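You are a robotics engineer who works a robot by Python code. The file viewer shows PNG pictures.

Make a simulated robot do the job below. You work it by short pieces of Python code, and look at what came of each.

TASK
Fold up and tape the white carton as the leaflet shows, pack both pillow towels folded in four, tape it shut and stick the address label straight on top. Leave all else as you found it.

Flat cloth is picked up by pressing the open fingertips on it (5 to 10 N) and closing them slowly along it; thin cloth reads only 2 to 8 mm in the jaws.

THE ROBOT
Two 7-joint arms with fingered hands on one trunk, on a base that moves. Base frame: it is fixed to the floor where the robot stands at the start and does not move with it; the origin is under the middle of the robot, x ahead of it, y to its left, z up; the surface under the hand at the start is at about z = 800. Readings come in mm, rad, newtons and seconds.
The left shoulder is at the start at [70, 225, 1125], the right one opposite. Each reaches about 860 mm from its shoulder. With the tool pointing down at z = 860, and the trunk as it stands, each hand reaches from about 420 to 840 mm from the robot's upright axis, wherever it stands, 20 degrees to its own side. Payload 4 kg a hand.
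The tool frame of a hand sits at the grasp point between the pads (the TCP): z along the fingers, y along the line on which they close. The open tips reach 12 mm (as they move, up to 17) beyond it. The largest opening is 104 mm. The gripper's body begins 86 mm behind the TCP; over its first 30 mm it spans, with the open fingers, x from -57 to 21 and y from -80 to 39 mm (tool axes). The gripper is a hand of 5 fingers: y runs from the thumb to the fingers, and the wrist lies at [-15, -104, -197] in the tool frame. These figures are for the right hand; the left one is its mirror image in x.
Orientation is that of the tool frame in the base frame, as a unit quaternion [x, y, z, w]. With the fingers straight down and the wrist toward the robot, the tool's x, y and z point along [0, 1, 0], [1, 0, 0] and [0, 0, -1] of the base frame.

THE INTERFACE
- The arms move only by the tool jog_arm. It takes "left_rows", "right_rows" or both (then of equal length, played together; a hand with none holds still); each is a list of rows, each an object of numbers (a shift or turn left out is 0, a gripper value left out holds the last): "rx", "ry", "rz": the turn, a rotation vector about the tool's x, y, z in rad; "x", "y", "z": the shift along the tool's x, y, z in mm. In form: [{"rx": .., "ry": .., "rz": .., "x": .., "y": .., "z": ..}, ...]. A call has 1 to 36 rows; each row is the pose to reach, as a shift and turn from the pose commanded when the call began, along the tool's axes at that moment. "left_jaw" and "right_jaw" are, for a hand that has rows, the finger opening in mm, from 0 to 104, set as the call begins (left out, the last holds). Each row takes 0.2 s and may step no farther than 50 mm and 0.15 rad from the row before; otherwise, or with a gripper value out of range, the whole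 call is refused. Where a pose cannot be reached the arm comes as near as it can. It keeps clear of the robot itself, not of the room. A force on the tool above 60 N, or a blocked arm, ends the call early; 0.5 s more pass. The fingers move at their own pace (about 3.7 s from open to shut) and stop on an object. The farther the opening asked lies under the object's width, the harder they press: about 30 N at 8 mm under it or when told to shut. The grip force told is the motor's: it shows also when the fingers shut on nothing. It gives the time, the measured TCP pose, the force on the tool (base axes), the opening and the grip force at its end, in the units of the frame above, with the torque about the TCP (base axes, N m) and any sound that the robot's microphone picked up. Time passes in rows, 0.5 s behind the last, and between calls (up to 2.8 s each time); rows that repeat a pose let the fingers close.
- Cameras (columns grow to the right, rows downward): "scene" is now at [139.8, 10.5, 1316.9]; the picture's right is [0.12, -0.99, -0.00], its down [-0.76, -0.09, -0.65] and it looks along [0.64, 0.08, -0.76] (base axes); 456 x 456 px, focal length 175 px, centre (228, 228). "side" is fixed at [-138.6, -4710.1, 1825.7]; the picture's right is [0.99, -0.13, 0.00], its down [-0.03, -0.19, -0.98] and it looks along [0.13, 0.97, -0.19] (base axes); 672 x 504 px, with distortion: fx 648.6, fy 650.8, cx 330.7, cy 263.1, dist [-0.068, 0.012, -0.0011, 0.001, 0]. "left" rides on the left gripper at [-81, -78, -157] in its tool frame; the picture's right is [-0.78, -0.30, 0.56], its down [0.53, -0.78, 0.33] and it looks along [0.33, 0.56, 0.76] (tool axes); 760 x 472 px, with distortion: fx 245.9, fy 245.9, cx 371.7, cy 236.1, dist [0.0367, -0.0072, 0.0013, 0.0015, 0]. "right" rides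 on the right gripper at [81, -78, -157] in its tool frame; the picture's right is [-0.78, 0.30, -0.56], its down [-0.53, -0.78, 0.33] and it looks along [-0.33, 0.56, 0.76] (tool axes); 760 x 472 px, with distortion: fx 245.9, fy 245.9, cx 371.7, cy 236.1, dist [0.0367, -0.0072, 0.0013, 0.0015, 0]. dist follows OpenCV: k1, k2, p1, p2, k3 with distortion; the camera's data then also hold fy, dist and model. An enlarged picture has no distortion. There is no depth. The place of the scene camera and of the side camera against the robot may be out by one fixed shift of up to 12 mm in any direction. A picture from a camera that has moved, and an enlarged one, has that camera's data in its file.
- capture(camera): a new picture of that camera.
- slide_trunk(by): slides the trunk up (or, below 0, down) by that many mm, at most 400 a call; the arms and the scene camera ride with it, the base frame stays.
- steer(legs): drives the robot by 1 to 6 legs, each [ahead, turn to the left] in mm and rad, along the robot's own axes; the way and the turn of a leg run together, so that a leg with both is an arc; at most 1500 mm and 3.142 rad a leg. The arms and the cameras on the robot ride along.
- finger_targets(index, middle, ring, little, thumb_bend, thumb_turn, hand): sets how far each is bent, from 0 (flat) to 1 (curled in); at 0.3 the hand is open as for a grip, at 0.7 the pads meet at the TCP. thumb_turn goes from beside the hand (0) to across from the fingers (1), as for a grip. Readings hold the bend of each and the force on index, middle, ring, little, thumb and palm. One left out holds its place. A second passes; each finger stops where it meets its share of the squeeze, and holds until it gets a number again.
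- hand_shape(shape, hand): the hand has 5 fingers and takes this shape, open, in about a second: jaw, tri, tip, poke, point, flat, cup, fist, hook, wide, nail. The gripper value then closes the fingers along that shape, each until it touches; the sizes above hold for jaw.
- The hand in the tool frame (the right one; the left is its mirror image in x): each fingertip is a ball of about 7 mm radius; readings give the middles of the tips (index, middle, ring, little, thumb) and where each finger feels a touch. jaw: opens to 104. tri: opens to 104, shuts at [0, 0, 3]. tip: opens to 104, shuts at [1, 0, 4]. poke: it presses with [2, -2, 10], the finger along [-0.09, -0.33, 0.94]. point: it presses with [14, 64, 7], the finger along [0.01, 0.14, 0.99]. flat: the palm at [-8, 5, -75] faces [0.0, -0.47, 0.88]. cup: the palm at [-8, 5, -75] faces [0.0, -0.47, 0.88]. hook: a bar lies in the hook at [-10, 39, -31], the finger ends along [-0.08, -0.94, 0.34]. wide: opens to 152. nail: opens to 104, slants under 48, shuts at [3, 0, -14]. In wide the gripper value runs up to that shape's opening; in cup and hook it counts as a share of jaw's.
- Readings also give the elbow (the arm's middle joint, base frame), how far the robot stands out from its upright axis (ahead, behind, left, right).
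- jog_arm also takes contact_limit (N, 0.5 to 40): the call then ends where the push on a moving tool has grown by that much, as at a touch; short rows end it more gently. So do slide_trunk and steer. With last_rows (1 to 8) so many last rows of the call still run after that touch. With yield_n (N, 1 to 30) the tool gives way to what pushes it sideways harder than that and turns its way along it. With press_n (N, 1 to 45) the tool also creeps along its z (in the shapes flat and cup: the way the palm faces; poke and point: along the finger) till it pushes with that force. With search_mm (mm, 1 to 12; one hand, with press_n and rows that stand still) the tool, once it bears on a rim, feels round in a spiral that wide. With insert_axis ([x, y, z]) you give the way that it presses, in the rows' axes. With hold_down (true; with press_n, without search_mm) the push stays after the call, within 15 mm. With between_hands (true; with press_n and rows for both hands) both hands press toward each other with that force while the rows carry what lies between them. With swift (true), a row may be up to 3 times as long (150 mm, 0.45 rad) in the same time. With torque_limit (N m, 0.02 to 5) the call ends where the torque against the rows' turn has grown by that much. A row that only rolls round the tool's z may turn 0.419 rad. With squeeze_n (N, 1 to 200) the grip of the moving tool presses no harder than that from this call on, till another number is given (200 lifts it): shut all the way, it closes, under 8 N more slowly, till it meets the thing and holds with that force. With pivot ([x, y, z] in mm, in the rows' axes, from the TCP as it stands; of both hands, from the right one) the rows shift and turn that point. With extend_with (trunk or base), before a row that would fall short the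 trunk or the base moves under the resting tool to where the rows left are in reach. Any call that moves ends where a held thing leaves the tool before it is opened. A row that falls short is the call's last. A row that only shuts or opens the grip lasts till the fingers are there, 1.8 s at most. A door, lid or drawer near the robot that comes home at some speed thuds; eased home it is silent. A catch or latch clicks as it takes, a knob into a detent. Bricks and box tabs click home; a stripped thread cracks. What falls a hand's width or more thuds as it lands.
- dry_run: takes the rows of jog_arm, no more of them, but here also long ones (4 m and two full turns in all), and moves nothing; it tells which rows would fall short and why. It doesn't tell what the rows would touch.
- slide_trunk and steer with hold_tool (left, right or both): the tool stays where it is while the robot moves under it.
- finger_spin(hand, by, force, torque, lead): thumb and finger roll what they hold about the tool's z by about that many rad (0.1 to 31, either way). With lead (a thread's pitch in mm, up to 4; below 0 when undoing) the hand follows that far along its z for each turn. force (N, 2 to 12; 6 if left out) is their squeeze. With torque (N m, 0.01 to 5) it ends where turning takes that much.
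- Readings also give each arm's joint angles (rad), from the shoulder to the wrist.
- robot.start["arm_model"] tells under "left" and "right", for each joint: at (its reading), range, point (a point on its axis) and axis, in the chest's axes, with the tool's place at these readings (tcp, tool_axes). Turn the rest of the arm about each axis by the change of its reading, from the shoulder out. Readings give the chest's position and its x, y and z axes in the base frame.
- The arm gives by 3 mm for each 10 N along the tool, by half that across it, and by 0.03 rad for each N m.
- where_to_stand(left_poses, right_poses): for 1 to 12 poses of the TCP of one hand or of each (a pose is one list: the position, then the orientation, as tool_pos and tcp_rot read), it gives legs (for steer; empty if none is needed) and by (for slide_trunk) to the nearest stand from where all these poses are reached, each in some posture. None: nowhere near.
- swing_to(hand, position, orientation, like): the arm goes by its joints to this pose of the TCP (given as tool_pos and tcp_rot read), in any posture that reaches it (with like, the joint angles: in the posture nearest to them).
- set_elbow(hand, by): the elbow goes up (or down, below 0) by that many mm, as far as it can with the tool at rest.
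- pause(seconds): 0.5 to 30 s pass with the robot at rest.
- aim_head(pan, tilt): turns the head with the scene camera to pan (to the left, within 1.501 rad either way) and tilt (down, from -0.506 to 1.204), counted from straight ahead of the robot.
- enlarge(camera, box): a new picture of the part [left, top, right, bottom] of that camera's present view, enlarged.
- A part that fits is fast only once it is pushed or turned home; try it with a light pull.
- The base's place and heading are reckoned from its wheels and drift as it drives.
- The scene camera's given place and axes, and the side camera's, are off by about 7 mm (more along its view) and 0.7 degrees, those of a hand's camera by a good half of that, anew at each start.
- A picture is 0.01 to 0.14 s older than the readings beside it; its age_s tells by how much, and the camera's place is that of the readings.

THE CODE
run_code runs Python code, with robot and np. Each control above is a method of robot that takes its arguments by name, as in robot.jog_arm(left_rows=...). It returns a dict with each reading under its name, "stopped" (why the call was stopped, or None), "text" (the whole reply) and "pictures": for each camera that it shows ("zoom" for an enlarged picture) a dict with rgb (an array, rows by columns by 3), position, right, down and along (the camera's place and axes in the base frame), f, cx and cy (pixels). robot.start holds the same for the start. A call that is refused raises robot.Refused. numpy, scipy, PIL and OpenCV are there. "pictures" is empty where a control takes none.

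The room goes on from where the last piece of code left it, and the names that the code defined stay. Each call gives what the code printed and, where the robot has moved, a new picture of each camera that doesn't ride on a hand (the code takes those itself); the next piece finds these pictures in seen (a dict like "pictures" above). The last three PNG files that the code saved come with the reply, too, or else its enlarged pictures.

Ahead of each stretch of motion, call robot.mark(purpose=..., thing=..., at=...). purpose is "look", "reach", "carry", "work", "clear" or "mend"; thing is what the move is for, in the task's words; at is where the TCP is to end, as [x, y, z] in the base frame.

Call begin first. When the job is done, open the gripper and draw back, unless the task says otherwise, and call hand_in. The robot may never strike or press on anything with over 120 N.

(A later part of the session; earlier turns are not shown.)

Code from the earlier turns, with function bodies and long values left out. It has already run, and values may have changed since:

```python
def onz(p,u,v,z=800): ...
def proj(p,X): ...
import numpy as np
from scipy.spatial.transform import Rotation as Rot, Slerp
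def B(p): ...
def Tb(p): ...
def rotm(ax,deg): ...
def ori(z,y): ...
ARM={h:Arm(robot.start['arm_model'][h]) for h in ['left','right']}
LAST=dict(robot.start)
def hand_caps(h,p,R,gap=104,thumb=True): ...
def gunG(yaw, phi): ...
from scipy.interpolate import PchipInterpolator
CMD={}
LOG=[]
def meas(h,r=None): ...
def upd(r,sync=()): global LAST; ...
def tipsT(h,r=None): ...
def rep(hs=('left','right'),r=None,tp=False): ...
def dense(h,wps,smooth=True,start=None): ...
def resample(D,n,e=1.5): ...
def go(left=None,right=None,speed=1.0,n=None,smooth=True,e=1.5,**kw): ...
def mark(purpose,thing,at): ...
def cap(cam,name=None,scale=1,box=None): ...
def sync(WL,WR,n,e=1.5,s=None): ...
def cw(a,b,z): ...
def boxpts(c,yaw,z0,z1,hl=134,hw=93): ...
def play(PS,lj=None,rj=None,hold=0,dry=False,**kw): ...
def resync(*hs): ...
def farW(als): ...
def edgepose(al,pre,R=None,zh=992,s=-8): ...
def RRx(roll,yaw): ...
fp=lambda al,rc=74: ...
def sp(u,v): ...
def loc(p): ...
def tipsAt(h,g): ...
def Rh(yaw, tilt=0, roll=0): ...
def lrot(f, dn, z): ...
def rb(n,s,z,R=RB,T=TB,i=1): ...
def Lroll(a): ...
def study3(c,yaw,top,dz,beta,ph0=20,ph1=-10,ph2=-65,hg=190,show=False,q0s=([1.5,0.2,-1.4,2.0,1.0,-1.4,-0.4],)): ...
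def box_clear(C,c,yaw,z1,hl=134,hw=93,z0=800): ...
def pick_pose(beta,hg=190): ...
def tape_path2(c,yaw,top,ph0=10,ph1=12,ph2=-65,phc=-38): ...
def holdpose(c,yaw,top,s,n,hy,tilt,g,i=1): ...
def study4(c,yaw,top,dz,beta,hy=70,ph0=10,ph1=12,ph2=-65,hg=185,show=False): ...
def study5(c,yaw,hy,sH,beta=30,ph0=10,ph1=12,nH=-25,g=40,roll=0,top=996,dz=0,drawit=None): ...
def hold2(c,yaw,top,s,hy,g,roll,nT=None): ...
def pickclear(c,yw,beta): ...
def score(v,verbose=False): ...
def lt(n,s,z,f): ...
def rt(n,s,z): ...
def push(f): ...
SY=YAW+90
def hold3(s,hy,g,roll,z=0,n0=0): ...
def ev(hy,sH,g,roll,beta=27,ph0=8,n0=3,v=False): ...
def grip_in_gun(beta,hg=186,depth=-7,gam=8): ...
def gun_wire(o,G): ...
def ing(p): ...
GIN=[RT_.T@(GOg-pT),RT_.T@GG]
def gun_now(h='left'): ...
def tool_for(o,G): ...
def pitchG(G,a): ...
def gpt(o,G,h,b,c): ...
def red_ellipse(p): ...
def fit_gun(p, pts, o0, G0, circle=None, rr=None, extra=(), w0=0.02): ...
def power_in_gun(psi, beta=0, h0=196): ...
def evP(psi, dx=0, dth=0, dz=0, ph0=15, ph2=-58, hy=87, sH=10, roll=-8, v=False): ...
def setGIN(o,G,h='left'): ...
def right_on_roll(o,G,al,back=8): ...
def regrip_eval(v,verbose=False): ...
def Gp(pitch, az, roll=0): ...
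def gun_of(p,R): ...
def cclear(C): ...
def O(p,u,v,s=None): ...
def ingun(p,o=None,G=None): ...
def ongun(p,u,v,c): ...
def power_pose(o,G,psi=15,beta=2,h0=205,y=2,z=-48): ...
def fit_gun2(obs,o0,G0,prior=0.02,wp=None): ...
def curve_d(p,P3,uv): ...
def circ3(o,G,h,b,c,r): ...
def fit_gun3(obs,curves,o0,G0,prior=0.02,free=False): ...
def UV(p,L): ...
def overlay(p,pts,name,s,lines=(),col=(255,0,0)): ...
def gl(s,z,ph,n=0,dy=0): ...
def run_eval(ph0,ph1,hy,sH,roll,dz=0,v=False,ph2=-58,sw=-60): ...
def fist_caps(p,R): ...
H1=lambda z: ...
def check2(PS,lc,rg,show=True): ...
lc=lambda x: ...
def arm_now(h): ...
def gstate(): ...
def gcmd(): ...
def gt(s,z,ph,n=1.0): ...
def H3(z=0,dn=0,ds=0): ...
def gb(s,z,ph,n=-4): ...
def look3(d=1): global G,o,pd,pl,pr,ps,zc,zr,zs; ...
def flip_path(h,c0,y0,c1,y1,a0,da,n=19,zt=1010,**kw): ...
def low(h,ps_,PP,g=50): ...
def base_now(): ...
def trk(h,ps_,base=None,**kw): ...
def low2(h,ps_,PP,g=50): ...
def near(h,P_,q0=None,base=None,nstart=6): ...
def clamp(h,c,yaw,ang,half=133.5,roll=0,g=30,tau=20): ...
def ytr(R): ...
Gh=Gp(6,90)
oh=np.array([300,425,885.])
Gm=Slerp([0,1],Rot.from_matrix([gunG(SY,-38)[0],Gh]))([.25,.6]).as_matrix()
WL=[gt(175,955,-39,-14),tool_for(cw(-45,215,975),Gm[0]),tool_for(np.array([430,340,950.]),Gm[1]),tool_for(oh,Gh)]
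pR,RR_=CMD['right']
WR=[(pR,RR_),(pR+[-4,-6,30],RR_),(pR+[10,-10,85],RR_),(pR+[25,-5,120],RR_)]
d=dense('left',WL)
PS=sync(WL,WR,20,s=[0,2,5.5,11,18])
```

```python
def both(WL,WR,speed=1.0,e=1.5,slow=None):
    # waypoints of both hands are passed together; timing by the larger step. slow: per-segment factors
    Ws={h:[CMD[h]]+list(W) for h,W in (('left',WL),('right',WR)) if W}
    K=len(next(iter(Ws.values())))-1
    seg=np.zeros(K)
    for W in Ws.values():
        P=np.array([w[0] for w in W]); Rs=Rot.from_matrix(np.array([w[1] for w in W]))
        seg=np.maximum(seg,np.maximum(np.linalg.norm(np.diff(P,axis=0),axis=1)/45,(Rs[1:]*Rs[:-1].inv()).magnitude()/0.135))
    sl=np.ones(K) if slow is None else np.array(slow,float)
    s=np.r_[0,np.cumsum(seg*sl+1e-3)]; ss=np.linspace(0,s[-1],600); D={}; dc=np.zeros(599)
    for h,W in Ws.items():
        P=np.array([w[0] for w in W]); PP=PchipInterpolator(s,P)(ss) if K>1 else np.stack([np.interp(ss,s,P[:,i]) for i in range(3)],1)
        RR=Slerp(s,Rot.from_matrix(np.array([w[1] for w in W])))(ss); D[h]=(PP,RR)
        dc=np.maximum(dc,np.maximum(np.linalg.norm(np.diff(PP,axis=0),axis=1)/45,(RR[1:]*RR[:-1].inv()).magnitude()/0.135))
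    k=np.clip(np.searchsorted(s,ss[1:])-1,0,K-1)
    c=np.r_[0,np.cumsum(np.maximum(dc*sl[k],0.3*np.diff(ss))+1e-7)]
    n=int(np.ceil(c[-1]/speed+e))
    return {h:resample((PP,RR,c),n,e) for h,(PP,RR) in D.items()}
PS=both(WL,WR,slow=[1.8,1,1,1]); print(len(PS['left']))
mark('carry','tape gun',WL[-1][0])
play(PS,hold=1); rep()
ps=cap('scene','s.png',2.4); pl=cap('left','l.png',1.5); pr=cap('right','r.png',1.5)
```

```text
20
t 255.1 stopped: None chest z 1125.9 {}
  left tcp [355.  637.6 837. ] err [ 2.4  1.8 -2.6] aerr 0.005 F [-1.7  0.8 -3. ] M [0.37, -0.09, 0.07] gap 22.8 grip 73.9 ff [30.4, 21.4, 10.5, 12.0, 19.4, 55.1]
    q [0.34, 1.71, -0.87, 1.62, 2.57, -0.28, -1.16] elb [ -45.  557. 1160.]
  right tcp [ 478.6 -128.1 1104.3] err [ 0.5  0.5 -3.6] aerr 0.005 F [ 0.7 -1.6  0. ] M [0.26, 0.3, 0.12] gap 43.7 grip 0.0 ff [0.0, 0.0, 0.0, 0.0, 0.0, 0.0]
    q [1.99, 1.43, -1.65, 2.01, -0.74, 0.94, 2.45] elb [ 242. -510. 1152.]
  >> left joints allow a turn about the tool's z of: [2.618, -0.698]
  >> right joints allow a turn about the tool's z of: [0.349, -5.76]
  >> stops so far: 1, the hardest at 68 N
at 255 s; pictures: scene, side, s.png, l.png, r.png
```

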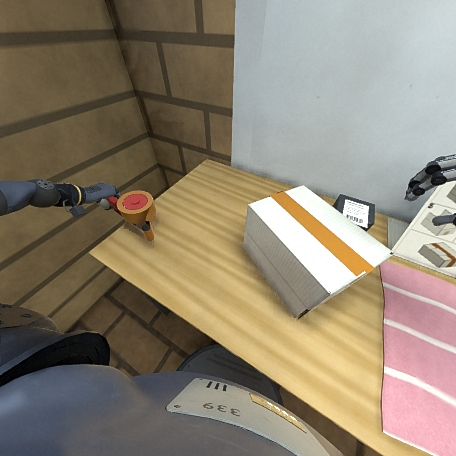

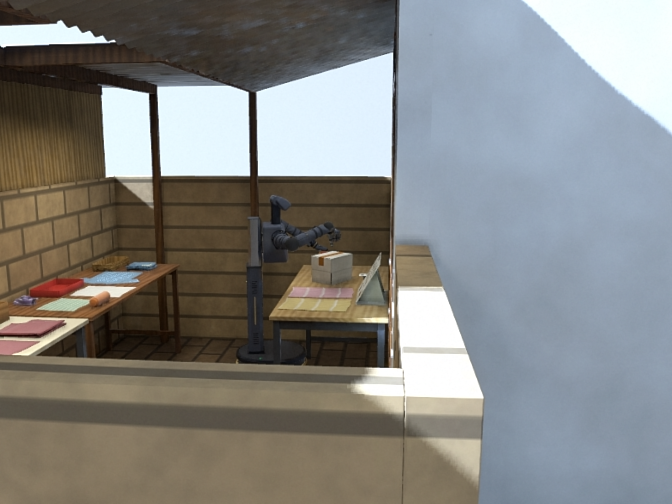

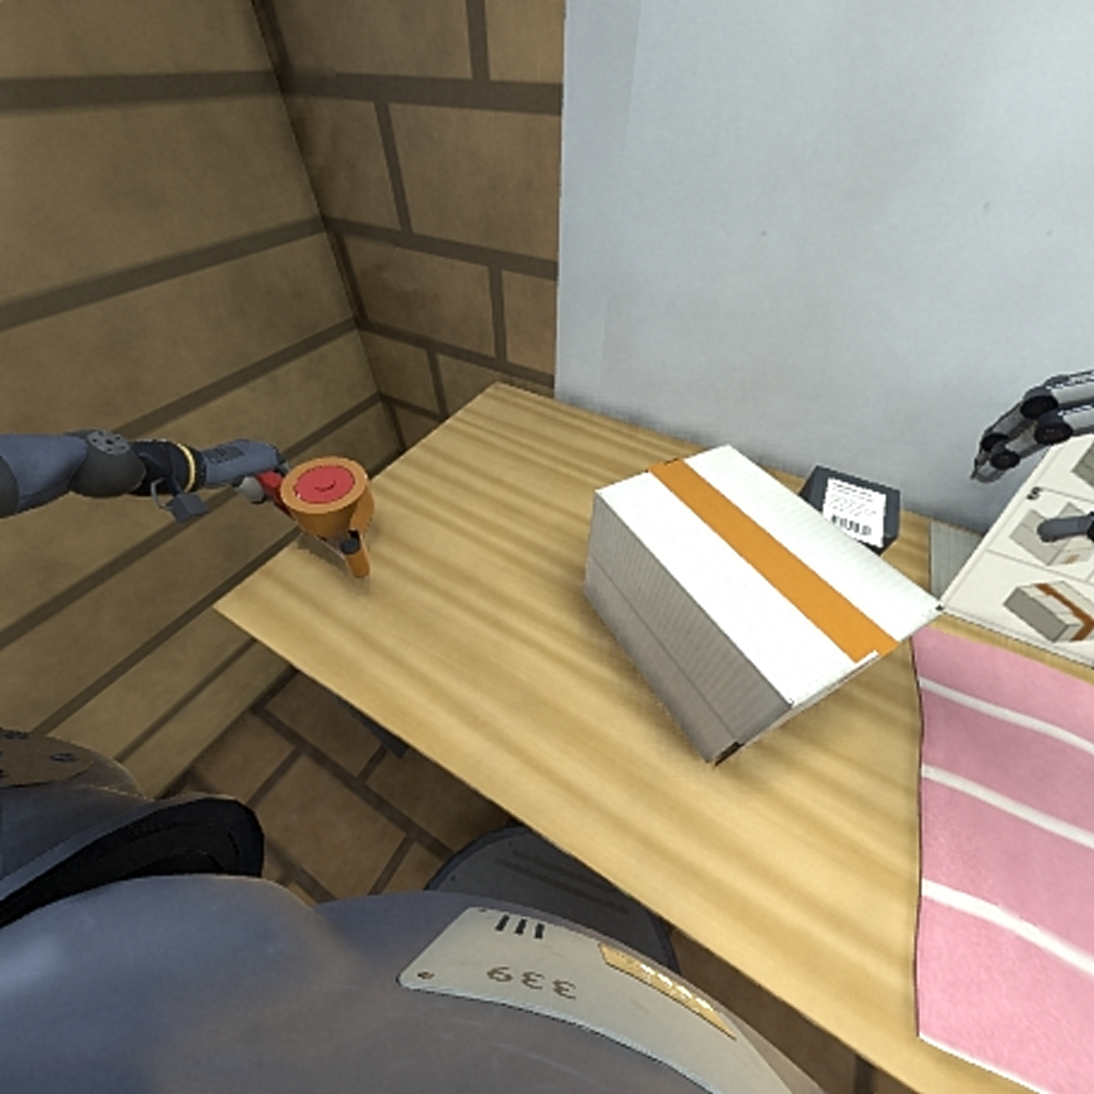

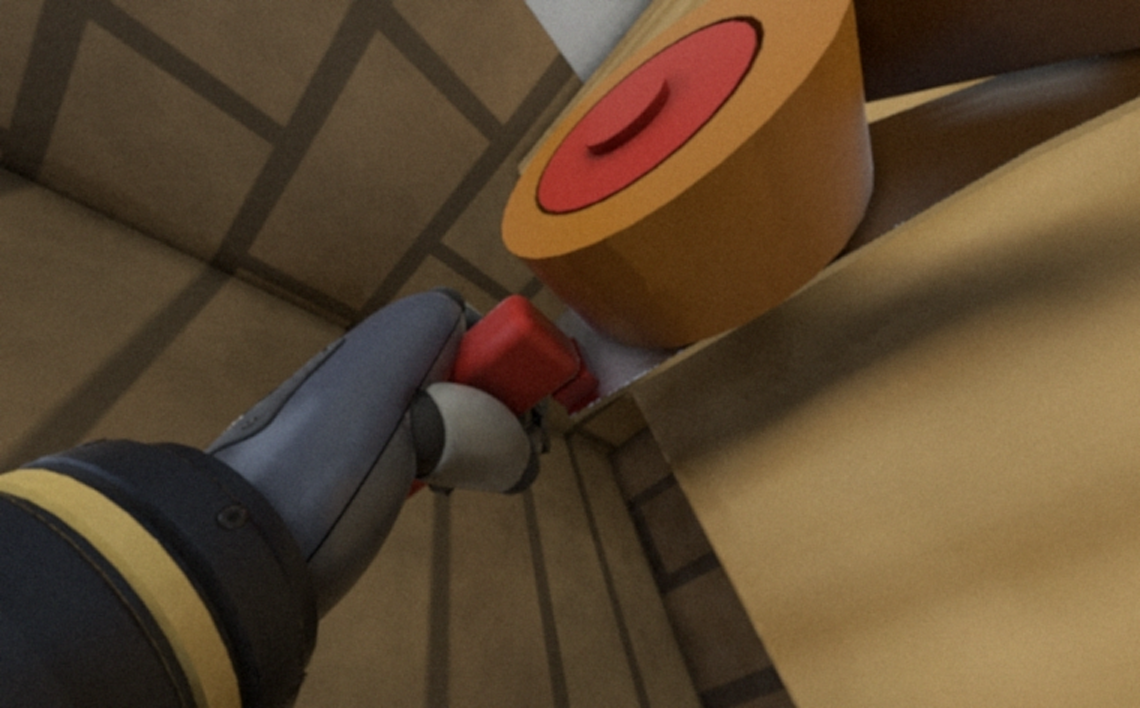

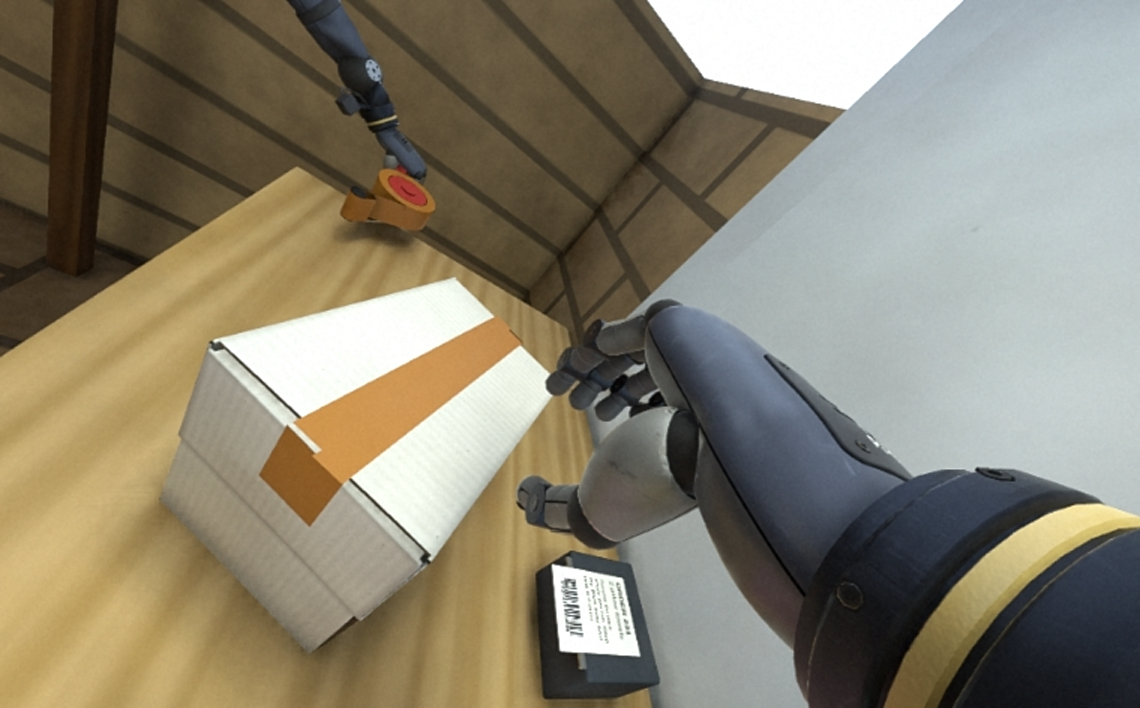

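```python
print([onz(*O(pl,*x)).round(1) for x in ((635,395),(715,550),(797,707))],[onz(*O(ps,*x)).round(1) for x in ((214,607),(300,537),(497,382))],onz(*O(pr,297,166)).round())
o,G=gun_now()
c=proj(ps,gpt(o,G,100,40,0))[0]; zc=cap('scene','zc.png',2.4,box=[c[0]-45,c[1]-35,c[0]+35,c[1]+45]); zc['S']=2.4
c=proj(pr,gpt(o,G,100,40,0))[0]; zr=cap('right','zr.png',1.6,box=[c[0]-60,c[1]-42,c[0]+60,c[1]+33]); zr['S']=1.6
P,L=gun_wire(o,G); overlay(zc,P,'a.png',2.4,L); overlay(zr,P,'b.png',1.6,L)
print(o.round(1),G.round(3).tolist())
print([ingun(t).tolist() for t in tipsT('left')])
```

```text
[array([369.6, 606.4, 800. ]), array([284.1, 606.8, 800. ]), array([239., 607., 800.])] [array([179.5, 602.1, 800. ]), array([325.3, 605.3, 800. ]), array([875.6, 604.1, 800. ])] [166. 629. 800.]
[301.4 427.2 882.9] [[-0.005, 1.0, 0.0], [-0.995, -0.005, -0.102], [-0.102, -0.001, 0.995]]
[[202.4, 30.6, -24.7], [216.6, 31.4, -24.1], [230.9, 24.9, -25.6], [241.5, 25.2, -24.6], [208.0, 59.6, -48.1]]
at 255 s; pictures: zr.png, a.png, b.png
```

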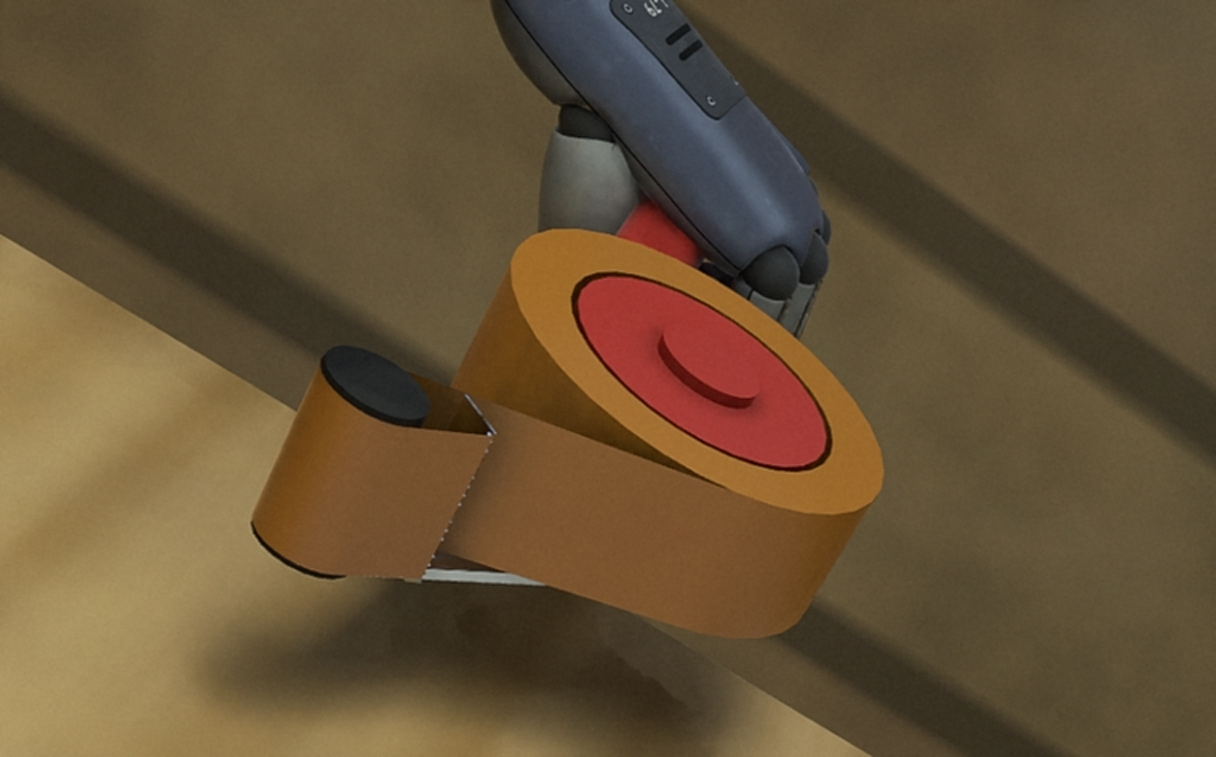

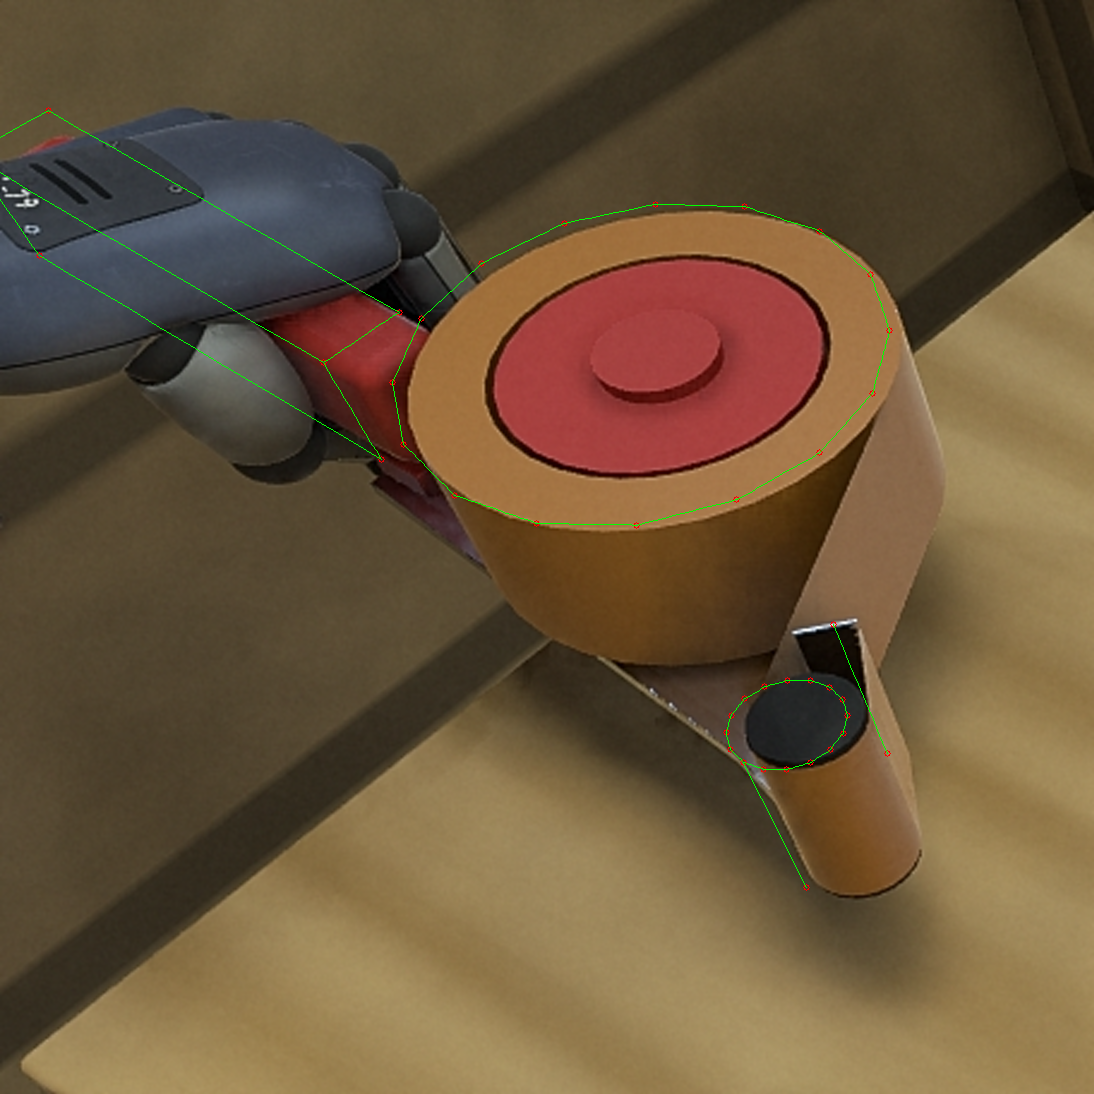

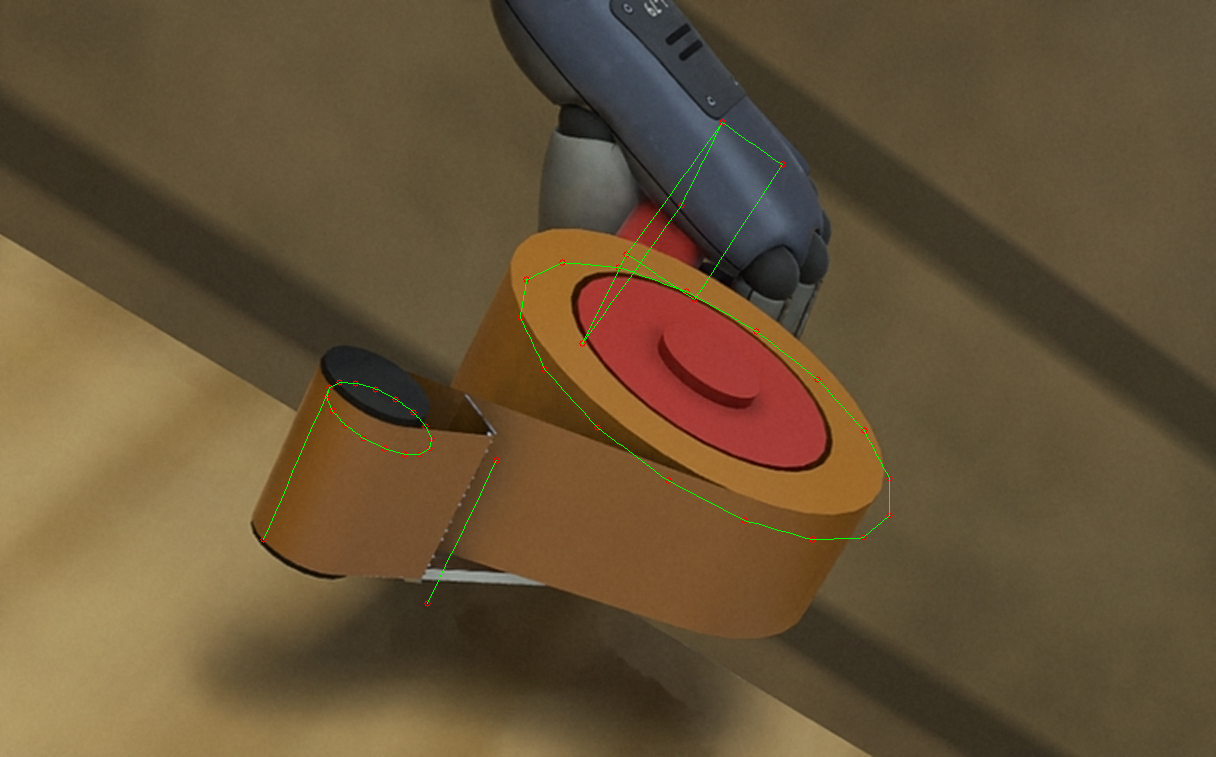

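```python
Gr=Gp(0.8,90); orr=np.array([300,433,828.])
W=[tool_for(orr+[0,0,14],Gp(2,90)),tool_for(orr,Gr)]
mark('carry','tape gun',W[-1][0])
Fh=Tb(LAST['left_contact_force'])
go(left=W[:1],n=3)
go(left=W[1:],n=4,contact_limit=7); rep(['left']); o,G=gun_now(); print(o.round(1),G.round(3).tolist())
pl=cap('left','l.png',1.5); ps=cap('scene')
c=proj(ps,gpt(o,G,100,40,0))[0]; zc=cap('scene','zc.png',2.4,box=[c[0]-45,c[1]-35,c[0]+35,c[1]+45]); zc['S']=2.4
pr=cap('right'); c=proj(pr,gpt(o,G,100,40,0))[0]; zr=cap('right','zr.png',1.6,box=[c[0]-60,c[1]-42,c[0]+60,c[1]+33]); zr['S']=1.6
```

```text
t 258.1 stopped: stopped in row 4 (left hand): the force on the tool changed by as much as was asked; the commanded pose now lies on the row's line, as far along as the tool got chest z 1125.9 {}
  left tcp [356.1 640.2 765.4] err [ 3.5  1.3 -0.5] aerr 0.012 F [-3.5 -1.6 -1.4] M [0.42, -0.25, 0.23] gap 22.8 grip 74.6 ff [29.9, 20.8, 10.6, 12.3, 19.2, 55.9]
    q [0.39, 1.54, -0.98, 1.43, 2.82, -0.36, -1.45] elb [ -26.  561. 1104.]
  >> left joints allow a turn about the tool's z of: [2.269, -0.175]
  >> stops so far: 1, the hardest at 68 N
  >> stopped in row 4 (left hand): the force on the tool changed by as much as was asked; the commanded pose now lies on the row's line, as far along as the tool got
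[301.9 435.2 830.9] [[-0.006, 1.0, -0.004], [-1.0, -0.006, -0.007], [-0.007, 0.004, 1.0]]
at 258 s; pictures: scene, side, l.png, zc.png, zr.png
```

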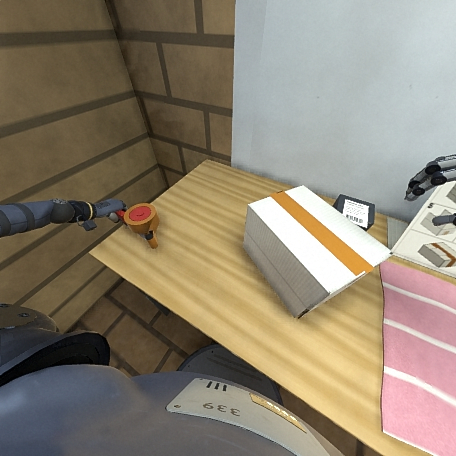

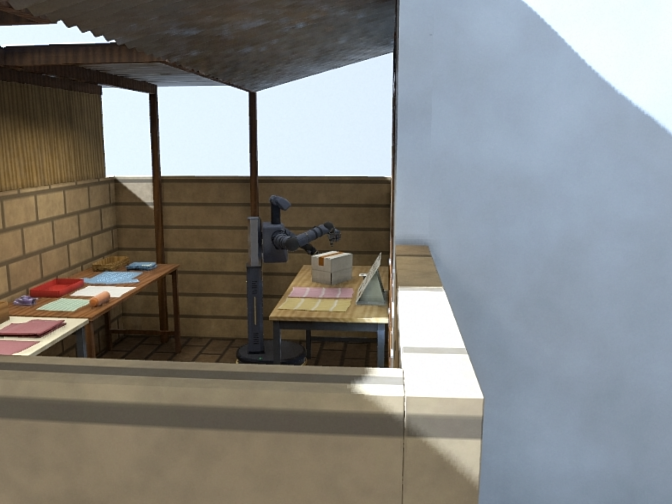

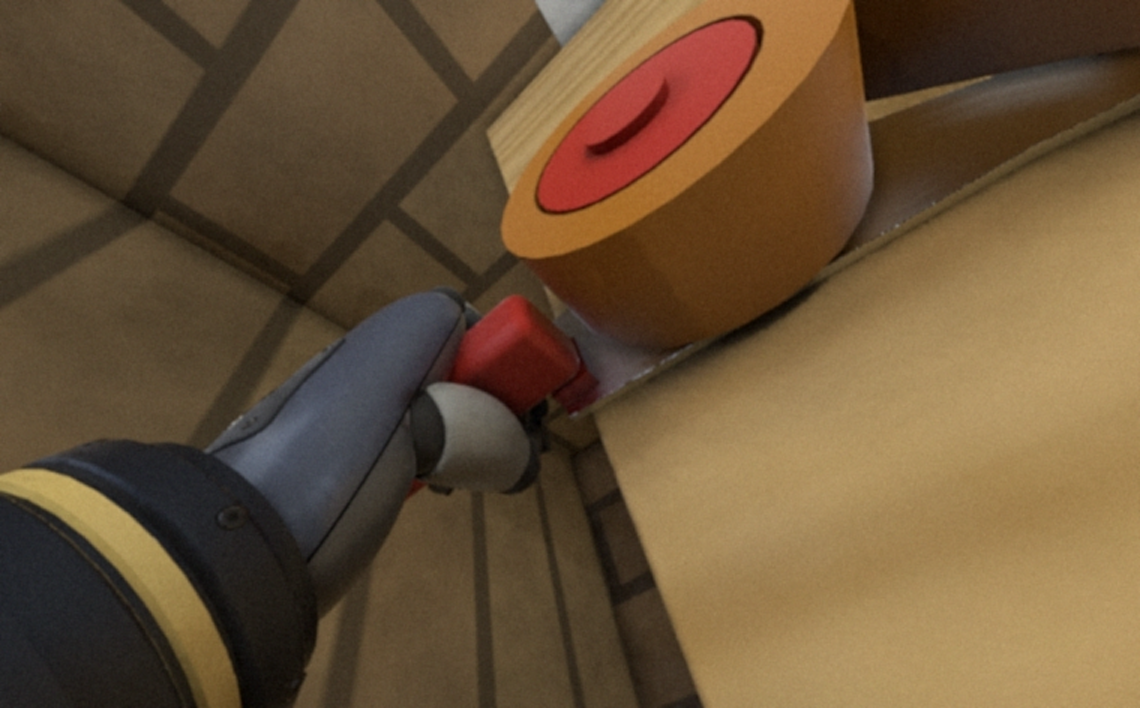

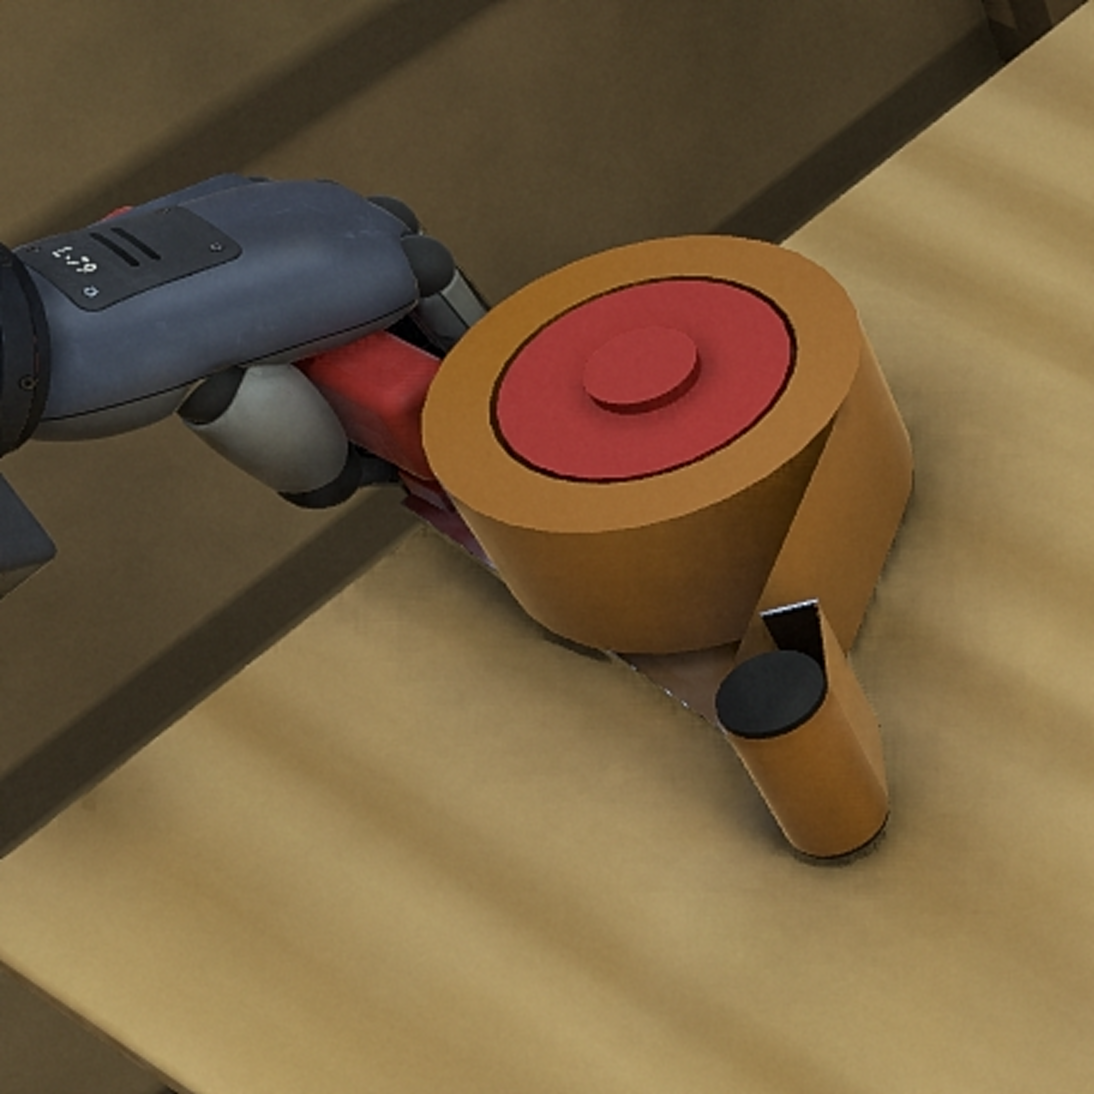

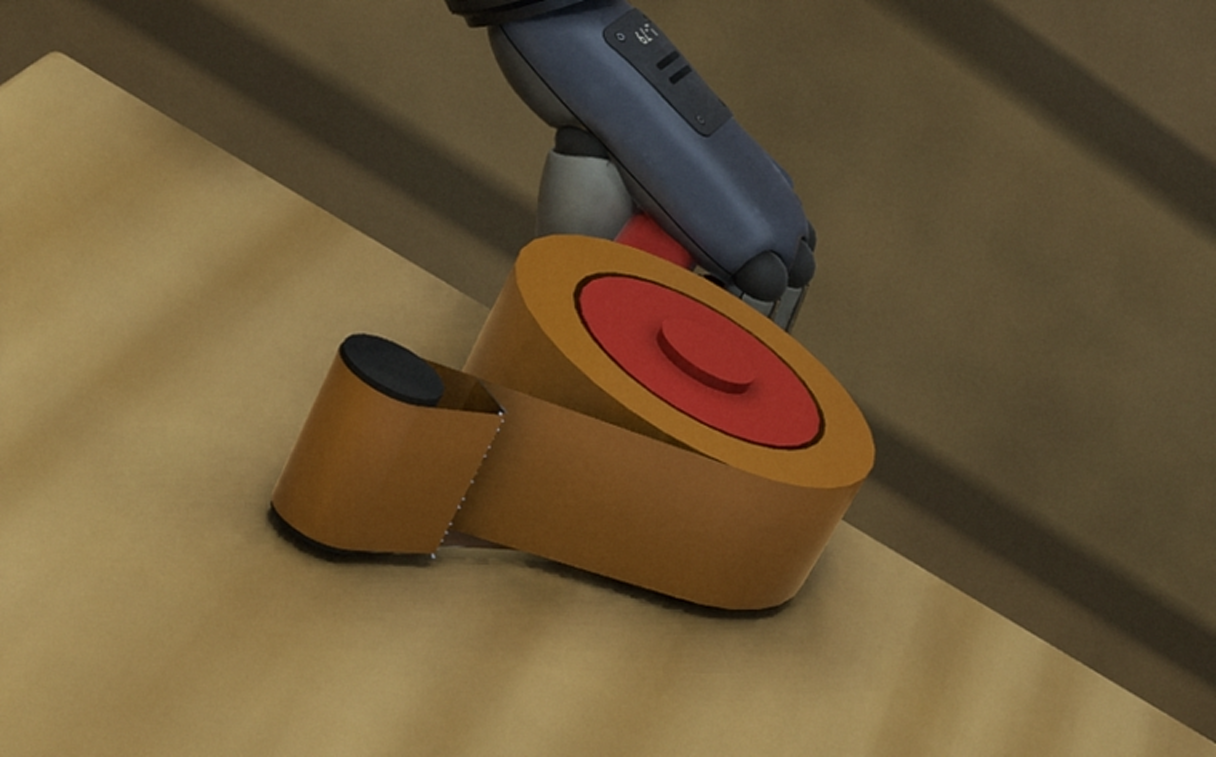

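```python
GIN_taping=[GIN[0].copy(),GIN[1].copy()]; REST_TOOL=meas('left'); REST_GUN=gun_now()
mark('clear','tape gun',CMD['left'][0])
upd(robot.hand_shape(shape='jaw',hand='left')); rep(['left'],tp=True)
pl=cap('left','l.png',1.5); ps=cap('scene')
c=proj(ps,gpt(o,G,100,40,0))[0]; zc=cap('scene','zc.png',2.4,box=[c[0]-45,c[1]-35,c[0]+35,c[1]+45]); zc['S']=2.4
print([ingun(t,*REST_GUN).tolist() for t in tipsT('left')])
```

```text
t 259.0 stopped: None chest z 1126.0 {}
  left tcp [356.  639.2 767. ] err [3.4 0.2 1.1] aerr 0.007 F [ 0.1 -0.5 -0.3] M [-0.0, -0.18, 0.0] gap 42.1 grip 0.0 ff [0.0, 0.0, 0.1, 0.0, 0.1, 3.7]
    q [0.39, 1.54, -0.98, 1.44, 2.79, -0.35, -1.43] elb [ -26.  561. 1106.]
    tips [[345.2, 634.1, 787.2], [349.8, 649.8, 788.8], [346.0, 667.2, 790.1], [347.5, 678.9, 791.6], [346.8, 641.9, 772.4]]
  >> stops so far: 1, the hardest at 68 N
[[198.9, 41.9, -45.3], [214.6, 46.4, -43.8], [231.9, 42.4, -42.7], [243.7, 43.8, -41.3], [206.6, 43.3, -60.2]]
at 259 s; pictures: scene, side, l.png, zc.png
```

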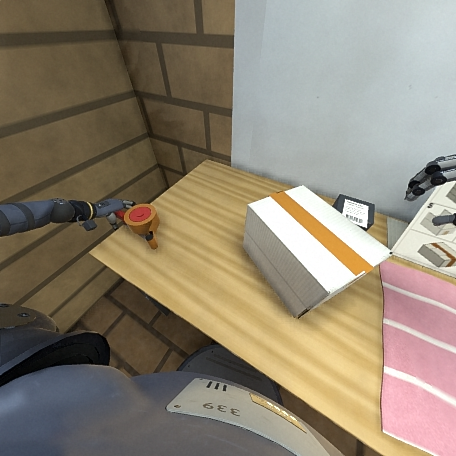

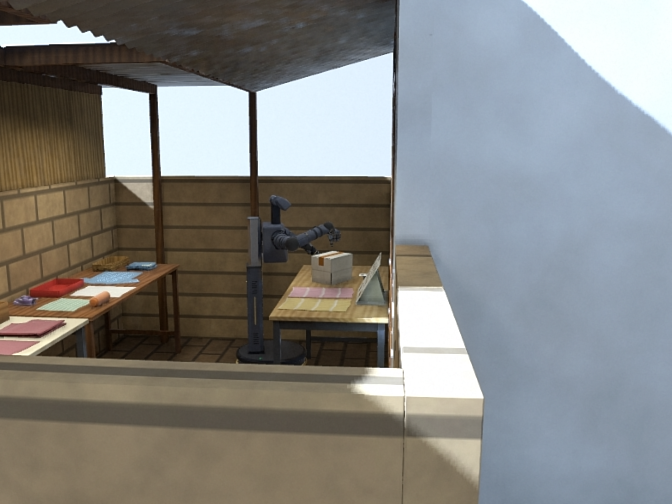

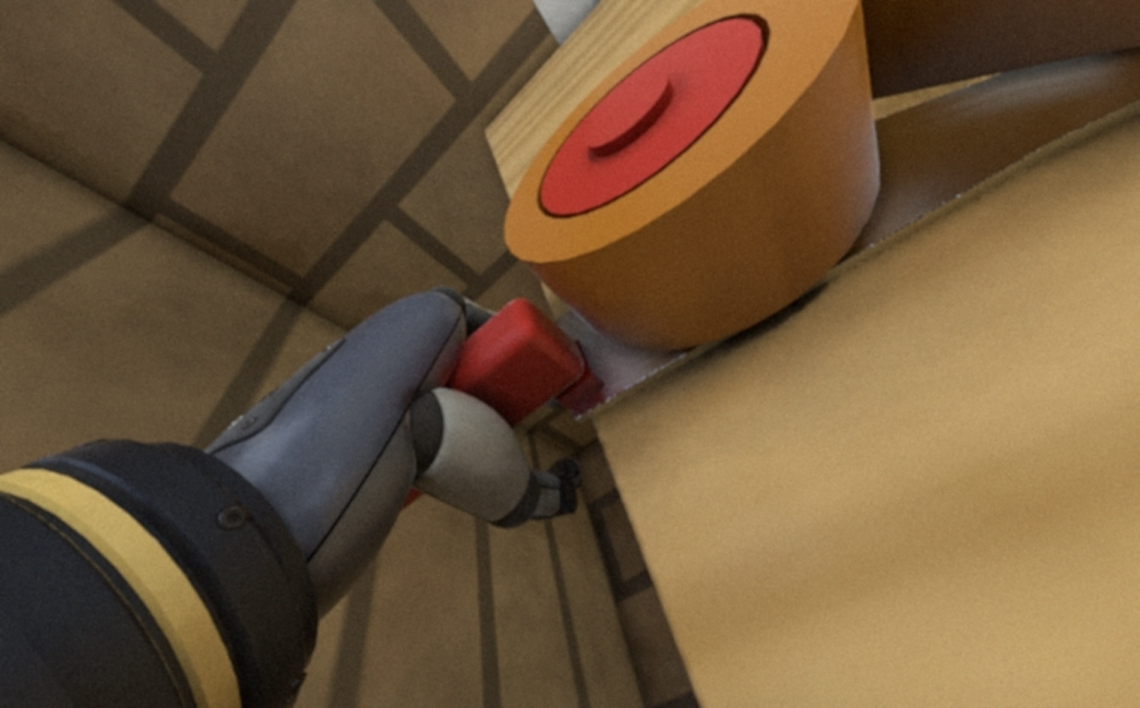

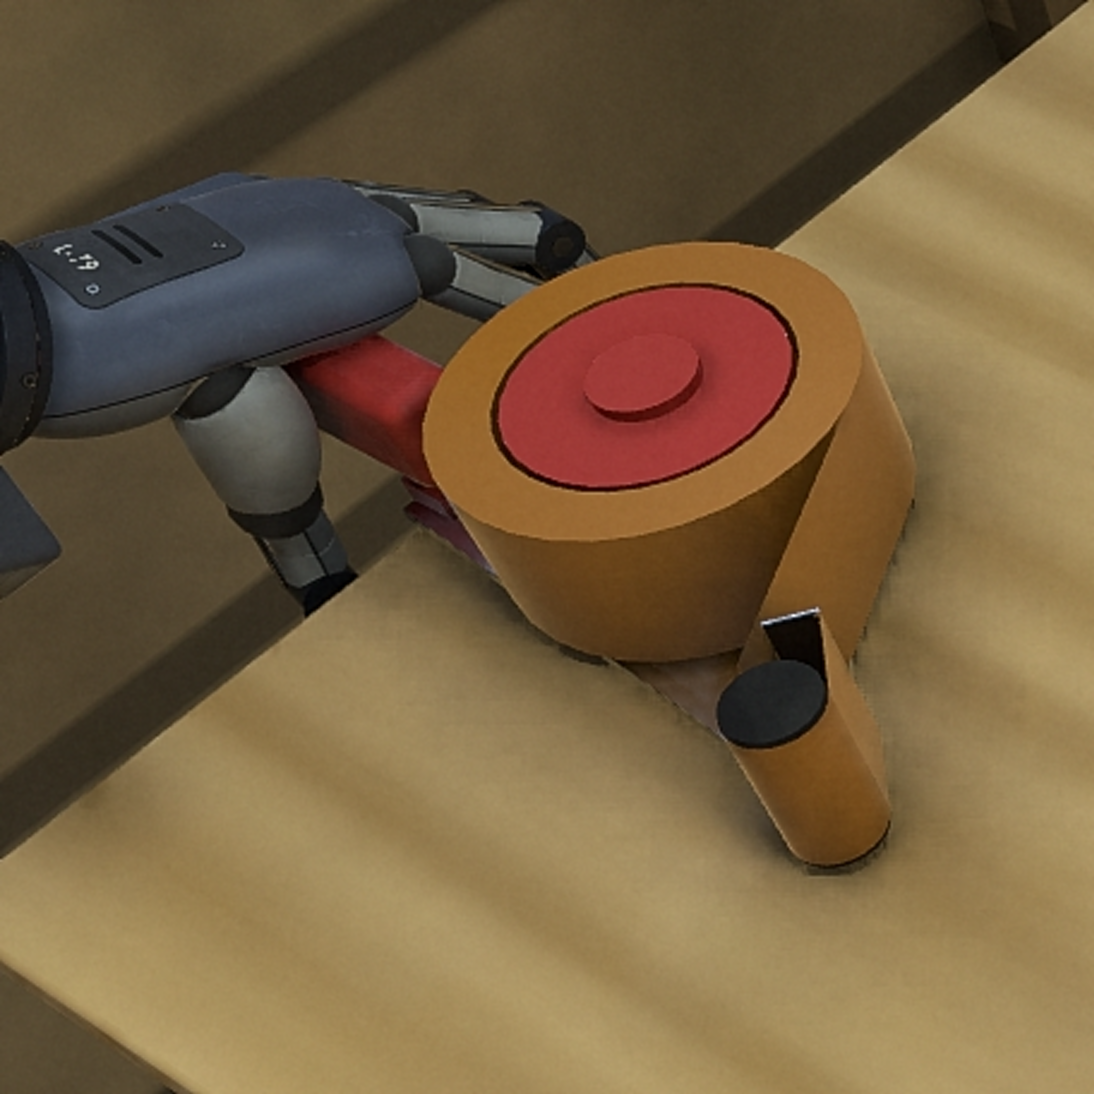

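```python
def push_sim(c,yaw,loc_pt,f_loc,dyaw,rho=120,n=9):
    # quasi-static push with a force fixed in the carton frame (n,s); returns carton poses and contact points
    c=np.array(c,float); out=[]; M=loc_pt[0]*f_loc[1]-loc_pt[1]*f_loc[0]; N=200
    for i in range(N+1):
        y=yaw+dyaw*i/N; Rc=rotm('z',y-90)[:2,:2]
        if i%(N//(n-1))==0: out.append((c.copy(),y,c+Rc@np.array(loc_pt)))
        c=c+Rc@np.array(f_loc)*np.radians(dyaw/N)*rho**2/M
    return out
sim_=push_sim([458.5,15],56.7,(99,108),(-1,0.15),38)
for c,y,q in sim_: print(c.round(),round(y),q.round())
KW=dict(tau=0,g=56)
def clamp(h,c,yaw,ang,half=133.5,roll=0,g=56,tau=0):
    a=rotm('z',yaw)@[1,0,0]; f=rotm('z',yaw-90)@[1,0,0]; s=1 if h=='left' else -1
    w=-f*np.cos(np.radians(ang))+np.array([0,0,1.])*np.sin(np.radians(ang))
    T=tipsAt(h,g); tl=np.degrees(np.arctan2(T[1][2]-T[4][2],T[1][1]-T[4][1]))
    R=ori(-s*a,-w)@Rot.from_euler('x',tau-tl,degrees=True).as_matrix()@Rot.from_euler('y',roll*s,degrees=True).as_matrix()
    mid=((T[0]+T[1])/2+T[4])/2
    return np.array(c,float)+s*a*(half+7.3)-R@mid,R
p,R=clamp('left',[0,0,0],90,0); print([(p+R@t).round(1).tolist() for t in tipsAt('left',56)])
for (cx,cy,y0),(dx,dy,y1) in (((385,43,95),(430,15,80)),((385,43,95),(420,0,78)),((385,43,100),(400,20,80))):
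  for h in ('left','right'):
    for a0 in (-33,):
        P_=flip_path(h,np.array([cx,cy,924.]),y0,np.array([dx,dy,872.]),y1,a0,180,n=13,zt=1000)
        Q,E,PP,m=near(h,P_,[0.3,0.9,-0.9,1.6,2.4,-0.9,-0.7])
        print(cx,y0,dx,y1,h,a0,'err',E.max().round(1),'m',round(m,2),'low',low2(h,P_,PP,56),Q[0].round(2).tolist(),Q[-1].round(2).tolist(),PP[0][3].round(),PP[-1][3].round())
```

```text
[458.  15.] 57 [601.  51.]
[451.  21.] 61 [590.  69.]
[443.  27.] 66 [577.  86.]
[434.  32.] 71 [563. 102.]
[425.  36.] 76 [548. 116.]
[416.  39.] 80 [532. 130.]
[407.  42.] 85 [515. 141.]
[397.  44.] 90 [496. 152.]
[387.  45.] 95 [477. 161.]
[[35.3, 140.9, 7.2], [35.3, 140.8, -9.7], [35.9, 144.4, -26.2], [37.3, 158.0, -41.7], [-35.3, 140.8, 1.2]]
385 95 430 80 left -33 err 0.2 m 0.1 low (6, 0, 24) [-0.13, 0.63, -0.21, 1.94, 2.58, -0.78, -0.77] [1.16, 0.43, -1.36, 0.95, 2.38, -1.91, 2.32] [-34. 417. 856.] [ 275.  409. 1007.]
385 95 430 80 right -33 err 17.6 m 0.03 low (6, 0, 24) [-0.5, 0.55, 0.14, 2.07, 2.61, -0.78, -0.83] [0.02, 1.22, -0.35, 1.9, 2.39, -1.28, 2.57] [  39. -402.  871.] [ 199. -503. 1007.]
385 95 420 78 left -33 err 0.2 m 0.1 low (6, 0, 24) [-0.13, 0.63, -0.21, 1.94, 2.58, -0.78, -0.77] [1.16, 0.4, -1.38, 0.97, 2.38, -1.9, 2.33] [-34. 417. 856.] [ 280.  402. 1006.]
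385 95 420 78 right -33 err 22.2 m 0.03 low (6, 0, 24) [-0.5, 0.55, 0.14, 2.07, 2.61, -0.78, -0.83] [-0.22, 1.25, -0.16, 1.95, 2.41, -1.25, 2.54] [  39. -402.  871.] [ 176. -512. 1017.]
385 100 400 80 left -33 err 0.2 m 0.17 low (6, 0, 24) [-0.24, 0.61, -0.17, 2.02, 2.59, -0.7, -0.83] [1.15, 0.54, -1.4, 1.14, 2.41, -1.83, 2.35] [-63. 406. 857.] [ 253.  439. 1008.]
385 100 400 80 right -33 err 10.6 m 0.03 low (6, 0, 24) [-0.4, 0.6, 0.09, 1.99, 2.62, -0.85, -0.78] [-0.15, 1.26, -0.26, 2.01, 2.4, -1.21, 2.55] [  70. -409.  869.] [ 183. -512. 1020.]
at 259 s; pictures: none, as the robot has not moved
```

```python
print([x for x in dir(ARM['right']) if not x.startswith('__')])
a=ARM['right']; out=a.fk(np.array(LAST['right_joint angles'])); print([np.shape(x) for x in out])
def pushR(q,yaw,z,off=0):
    R=Rh(yaw-90+8,-24); nn=rotm('z',yaw-90)@[1,0,0]
    return np.array([q[0],q[1],z])+nn*off-R@tipsAt('right',90)[0],R
pre=pushR(sim_[0][2],56.7,1075,25); print(pre[0].round())
W=[pre,pushR(sim_[0][2],56.7,975,14)]+[pushR(q,y,972) for c,y,q in sim_]
Q,E,PP,m=near('right',W,[0.8,0.9,-0.8,1.3,1.6,-1.0,0.45]); print(Q.round(2).tolist(),E.max(),m); print(PP[:,3].round().tolist())
```

```text
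['R', 'at', 'ax', 'fk', 'ik', 'pt', 'rg', 'tcp']
[(3,), (3, 3), (7, 3)]
[ 577.   51. 1100.]
[[1.87, 0.31, -1.42, 1.24, 1.53, -1.89, 1.56], [1.77, 0.36, -1.57, 1.42, 1.52, -1.7, 1.69], [1.81, 0.35, -1.63, 1.45, 1.56, -1.66, 1.73], [1.83, 0.32, -1.66, 1.46, 1.59, -1.62, 1.69], [1.85, 0.3, -1.67, 1.48, 1.61, -1.59, 1.65], [1.86, 0.28, -1.68, 1.5, 1.63, -1.57, 1.61], [1.87, 0.25, -1.68, 1.53, 1.64, -1.55, 1.58], [1.88, 0.24, -1.68, 1.55, 1.64, -1.53, 1.54], [1.88, 0.22, -1.68, 1.59, 1.65, -1.52, 1.51], [1.89, 0.2, -1.67, 1.62, 1.66, -1.5, 1.48], [1.9, 0.19, -1.66, 1.66, 1.66, -1.49, 1.45]] 0.06301703941778165 0.11693577610917849
[[431.0, -222.0, 1223.0], [438.0, -238.0, 1188.0], [436.0, -235.0, 1199.0], [435.0, -227.0, 1207.0], [434.0, -218.0, 1212.0], [433.0, -211.0, 1217.0], [432.0, -204.0, 1220.0], [431.0, -198.0, 1223.0], [430.0, -193.0, 1225.0], [429.0, -188.0, 1227.0], [429.0, -184.0, 1229.0]]
at 259 s; pictures: none, as the robot has not moved
```

```python
def pushR(q,yaw,z,off=0):
    R=Rh(yaw+18,12,14); nn=rotm('z',yaw-90)@[1,0,0]
    return np.array([q[0],q[1],z])+nn*off-R@tipsAt('right',56)[0],R
WR=[pushR(sim_[0][2]-[25,60],56.7,1060,30),pushR(sim_[0][2],56.7,1010,26),pushR(sim_[0][2],56.7,975,12)]+[pushR(q,y,973) for c,y,q in sim_]
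Q,E,PP,m=near('right',WR,LAST['right_joint angles']); print(Q.round(2).tolist(),E.max(),m); print(PP[:,3].round().tolist())
print([round(box_clear(hand_caps('right',*x,56),c,y,996,133,92)) for x,(c,y) in zip(WR,[([458.5,15],56.7)]*3+[(c,y) for c,y,q in sim_])])
print(LAST['left_finger_gap'])
r=upd(robot.pause(seconds=0.5)) if False else None
```

```text
[[1.86, 0.89, -1.74, 1.41, -0.7, 1.09, 2.47], [1.76, 0.73, -1.75, 1.31, -0.7, 0.97, 2.44], [1.71, 0.74, -1.77, 1.38, -0.72, 0.89, 2.43], [1.72, 0.75, -1.79, 1.43, -0.73, 0.85, 2.46], [1.7, 0.7, -1.77, 1.39, -0.71, 0.9, 2.4], [1.69, 0.64, -1.75, 1.35, -0.69, 0.95, 2.35], [1.67, 0.59, -1.73, 1.32, -0.68, 1.0, 2.3], [1.66, 0.54, -1.71, 1.29, -0.67, 1.04, 2.26], [1.65, 0.49, -1.7, 1.27, -0.66, 1.09, 2.22], [1.64, 0.45, -1.68, 1.25, -0.65, 1.13, 2.19], [1.64, 0.41, -1.67, 1.24, -0.65, 1.17, 2.15], [1.63, 0.37, -1.66, 1.24, -0.64, 1.21, 2.12]] 0.018908914280505437 0.5357768575102826
[[375.0, -401.0, 1186.0], [407.0, -354.0, 1170.0], [407.0, -358.0, 1157.0], [406.0, -360.0, 1159.0], [414.0, -344.0, 1156.0], [422.0, -327.0, 1154.0], [428.0, -311.0, 1152.0], [433.0, -296.0, 1149.0], [437.0, -280.0, 1147.0], [440.0, -265.0, 1146.0], [442.0, -251.0, 1144.0], [444.0, -238.0, 1143.0]]
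[73, 28, 10, -2, -2, -2, -2, -2, -2, -2, -2, -2]
42.1
at 259 s; pictures: none, as the robot has not moved
```

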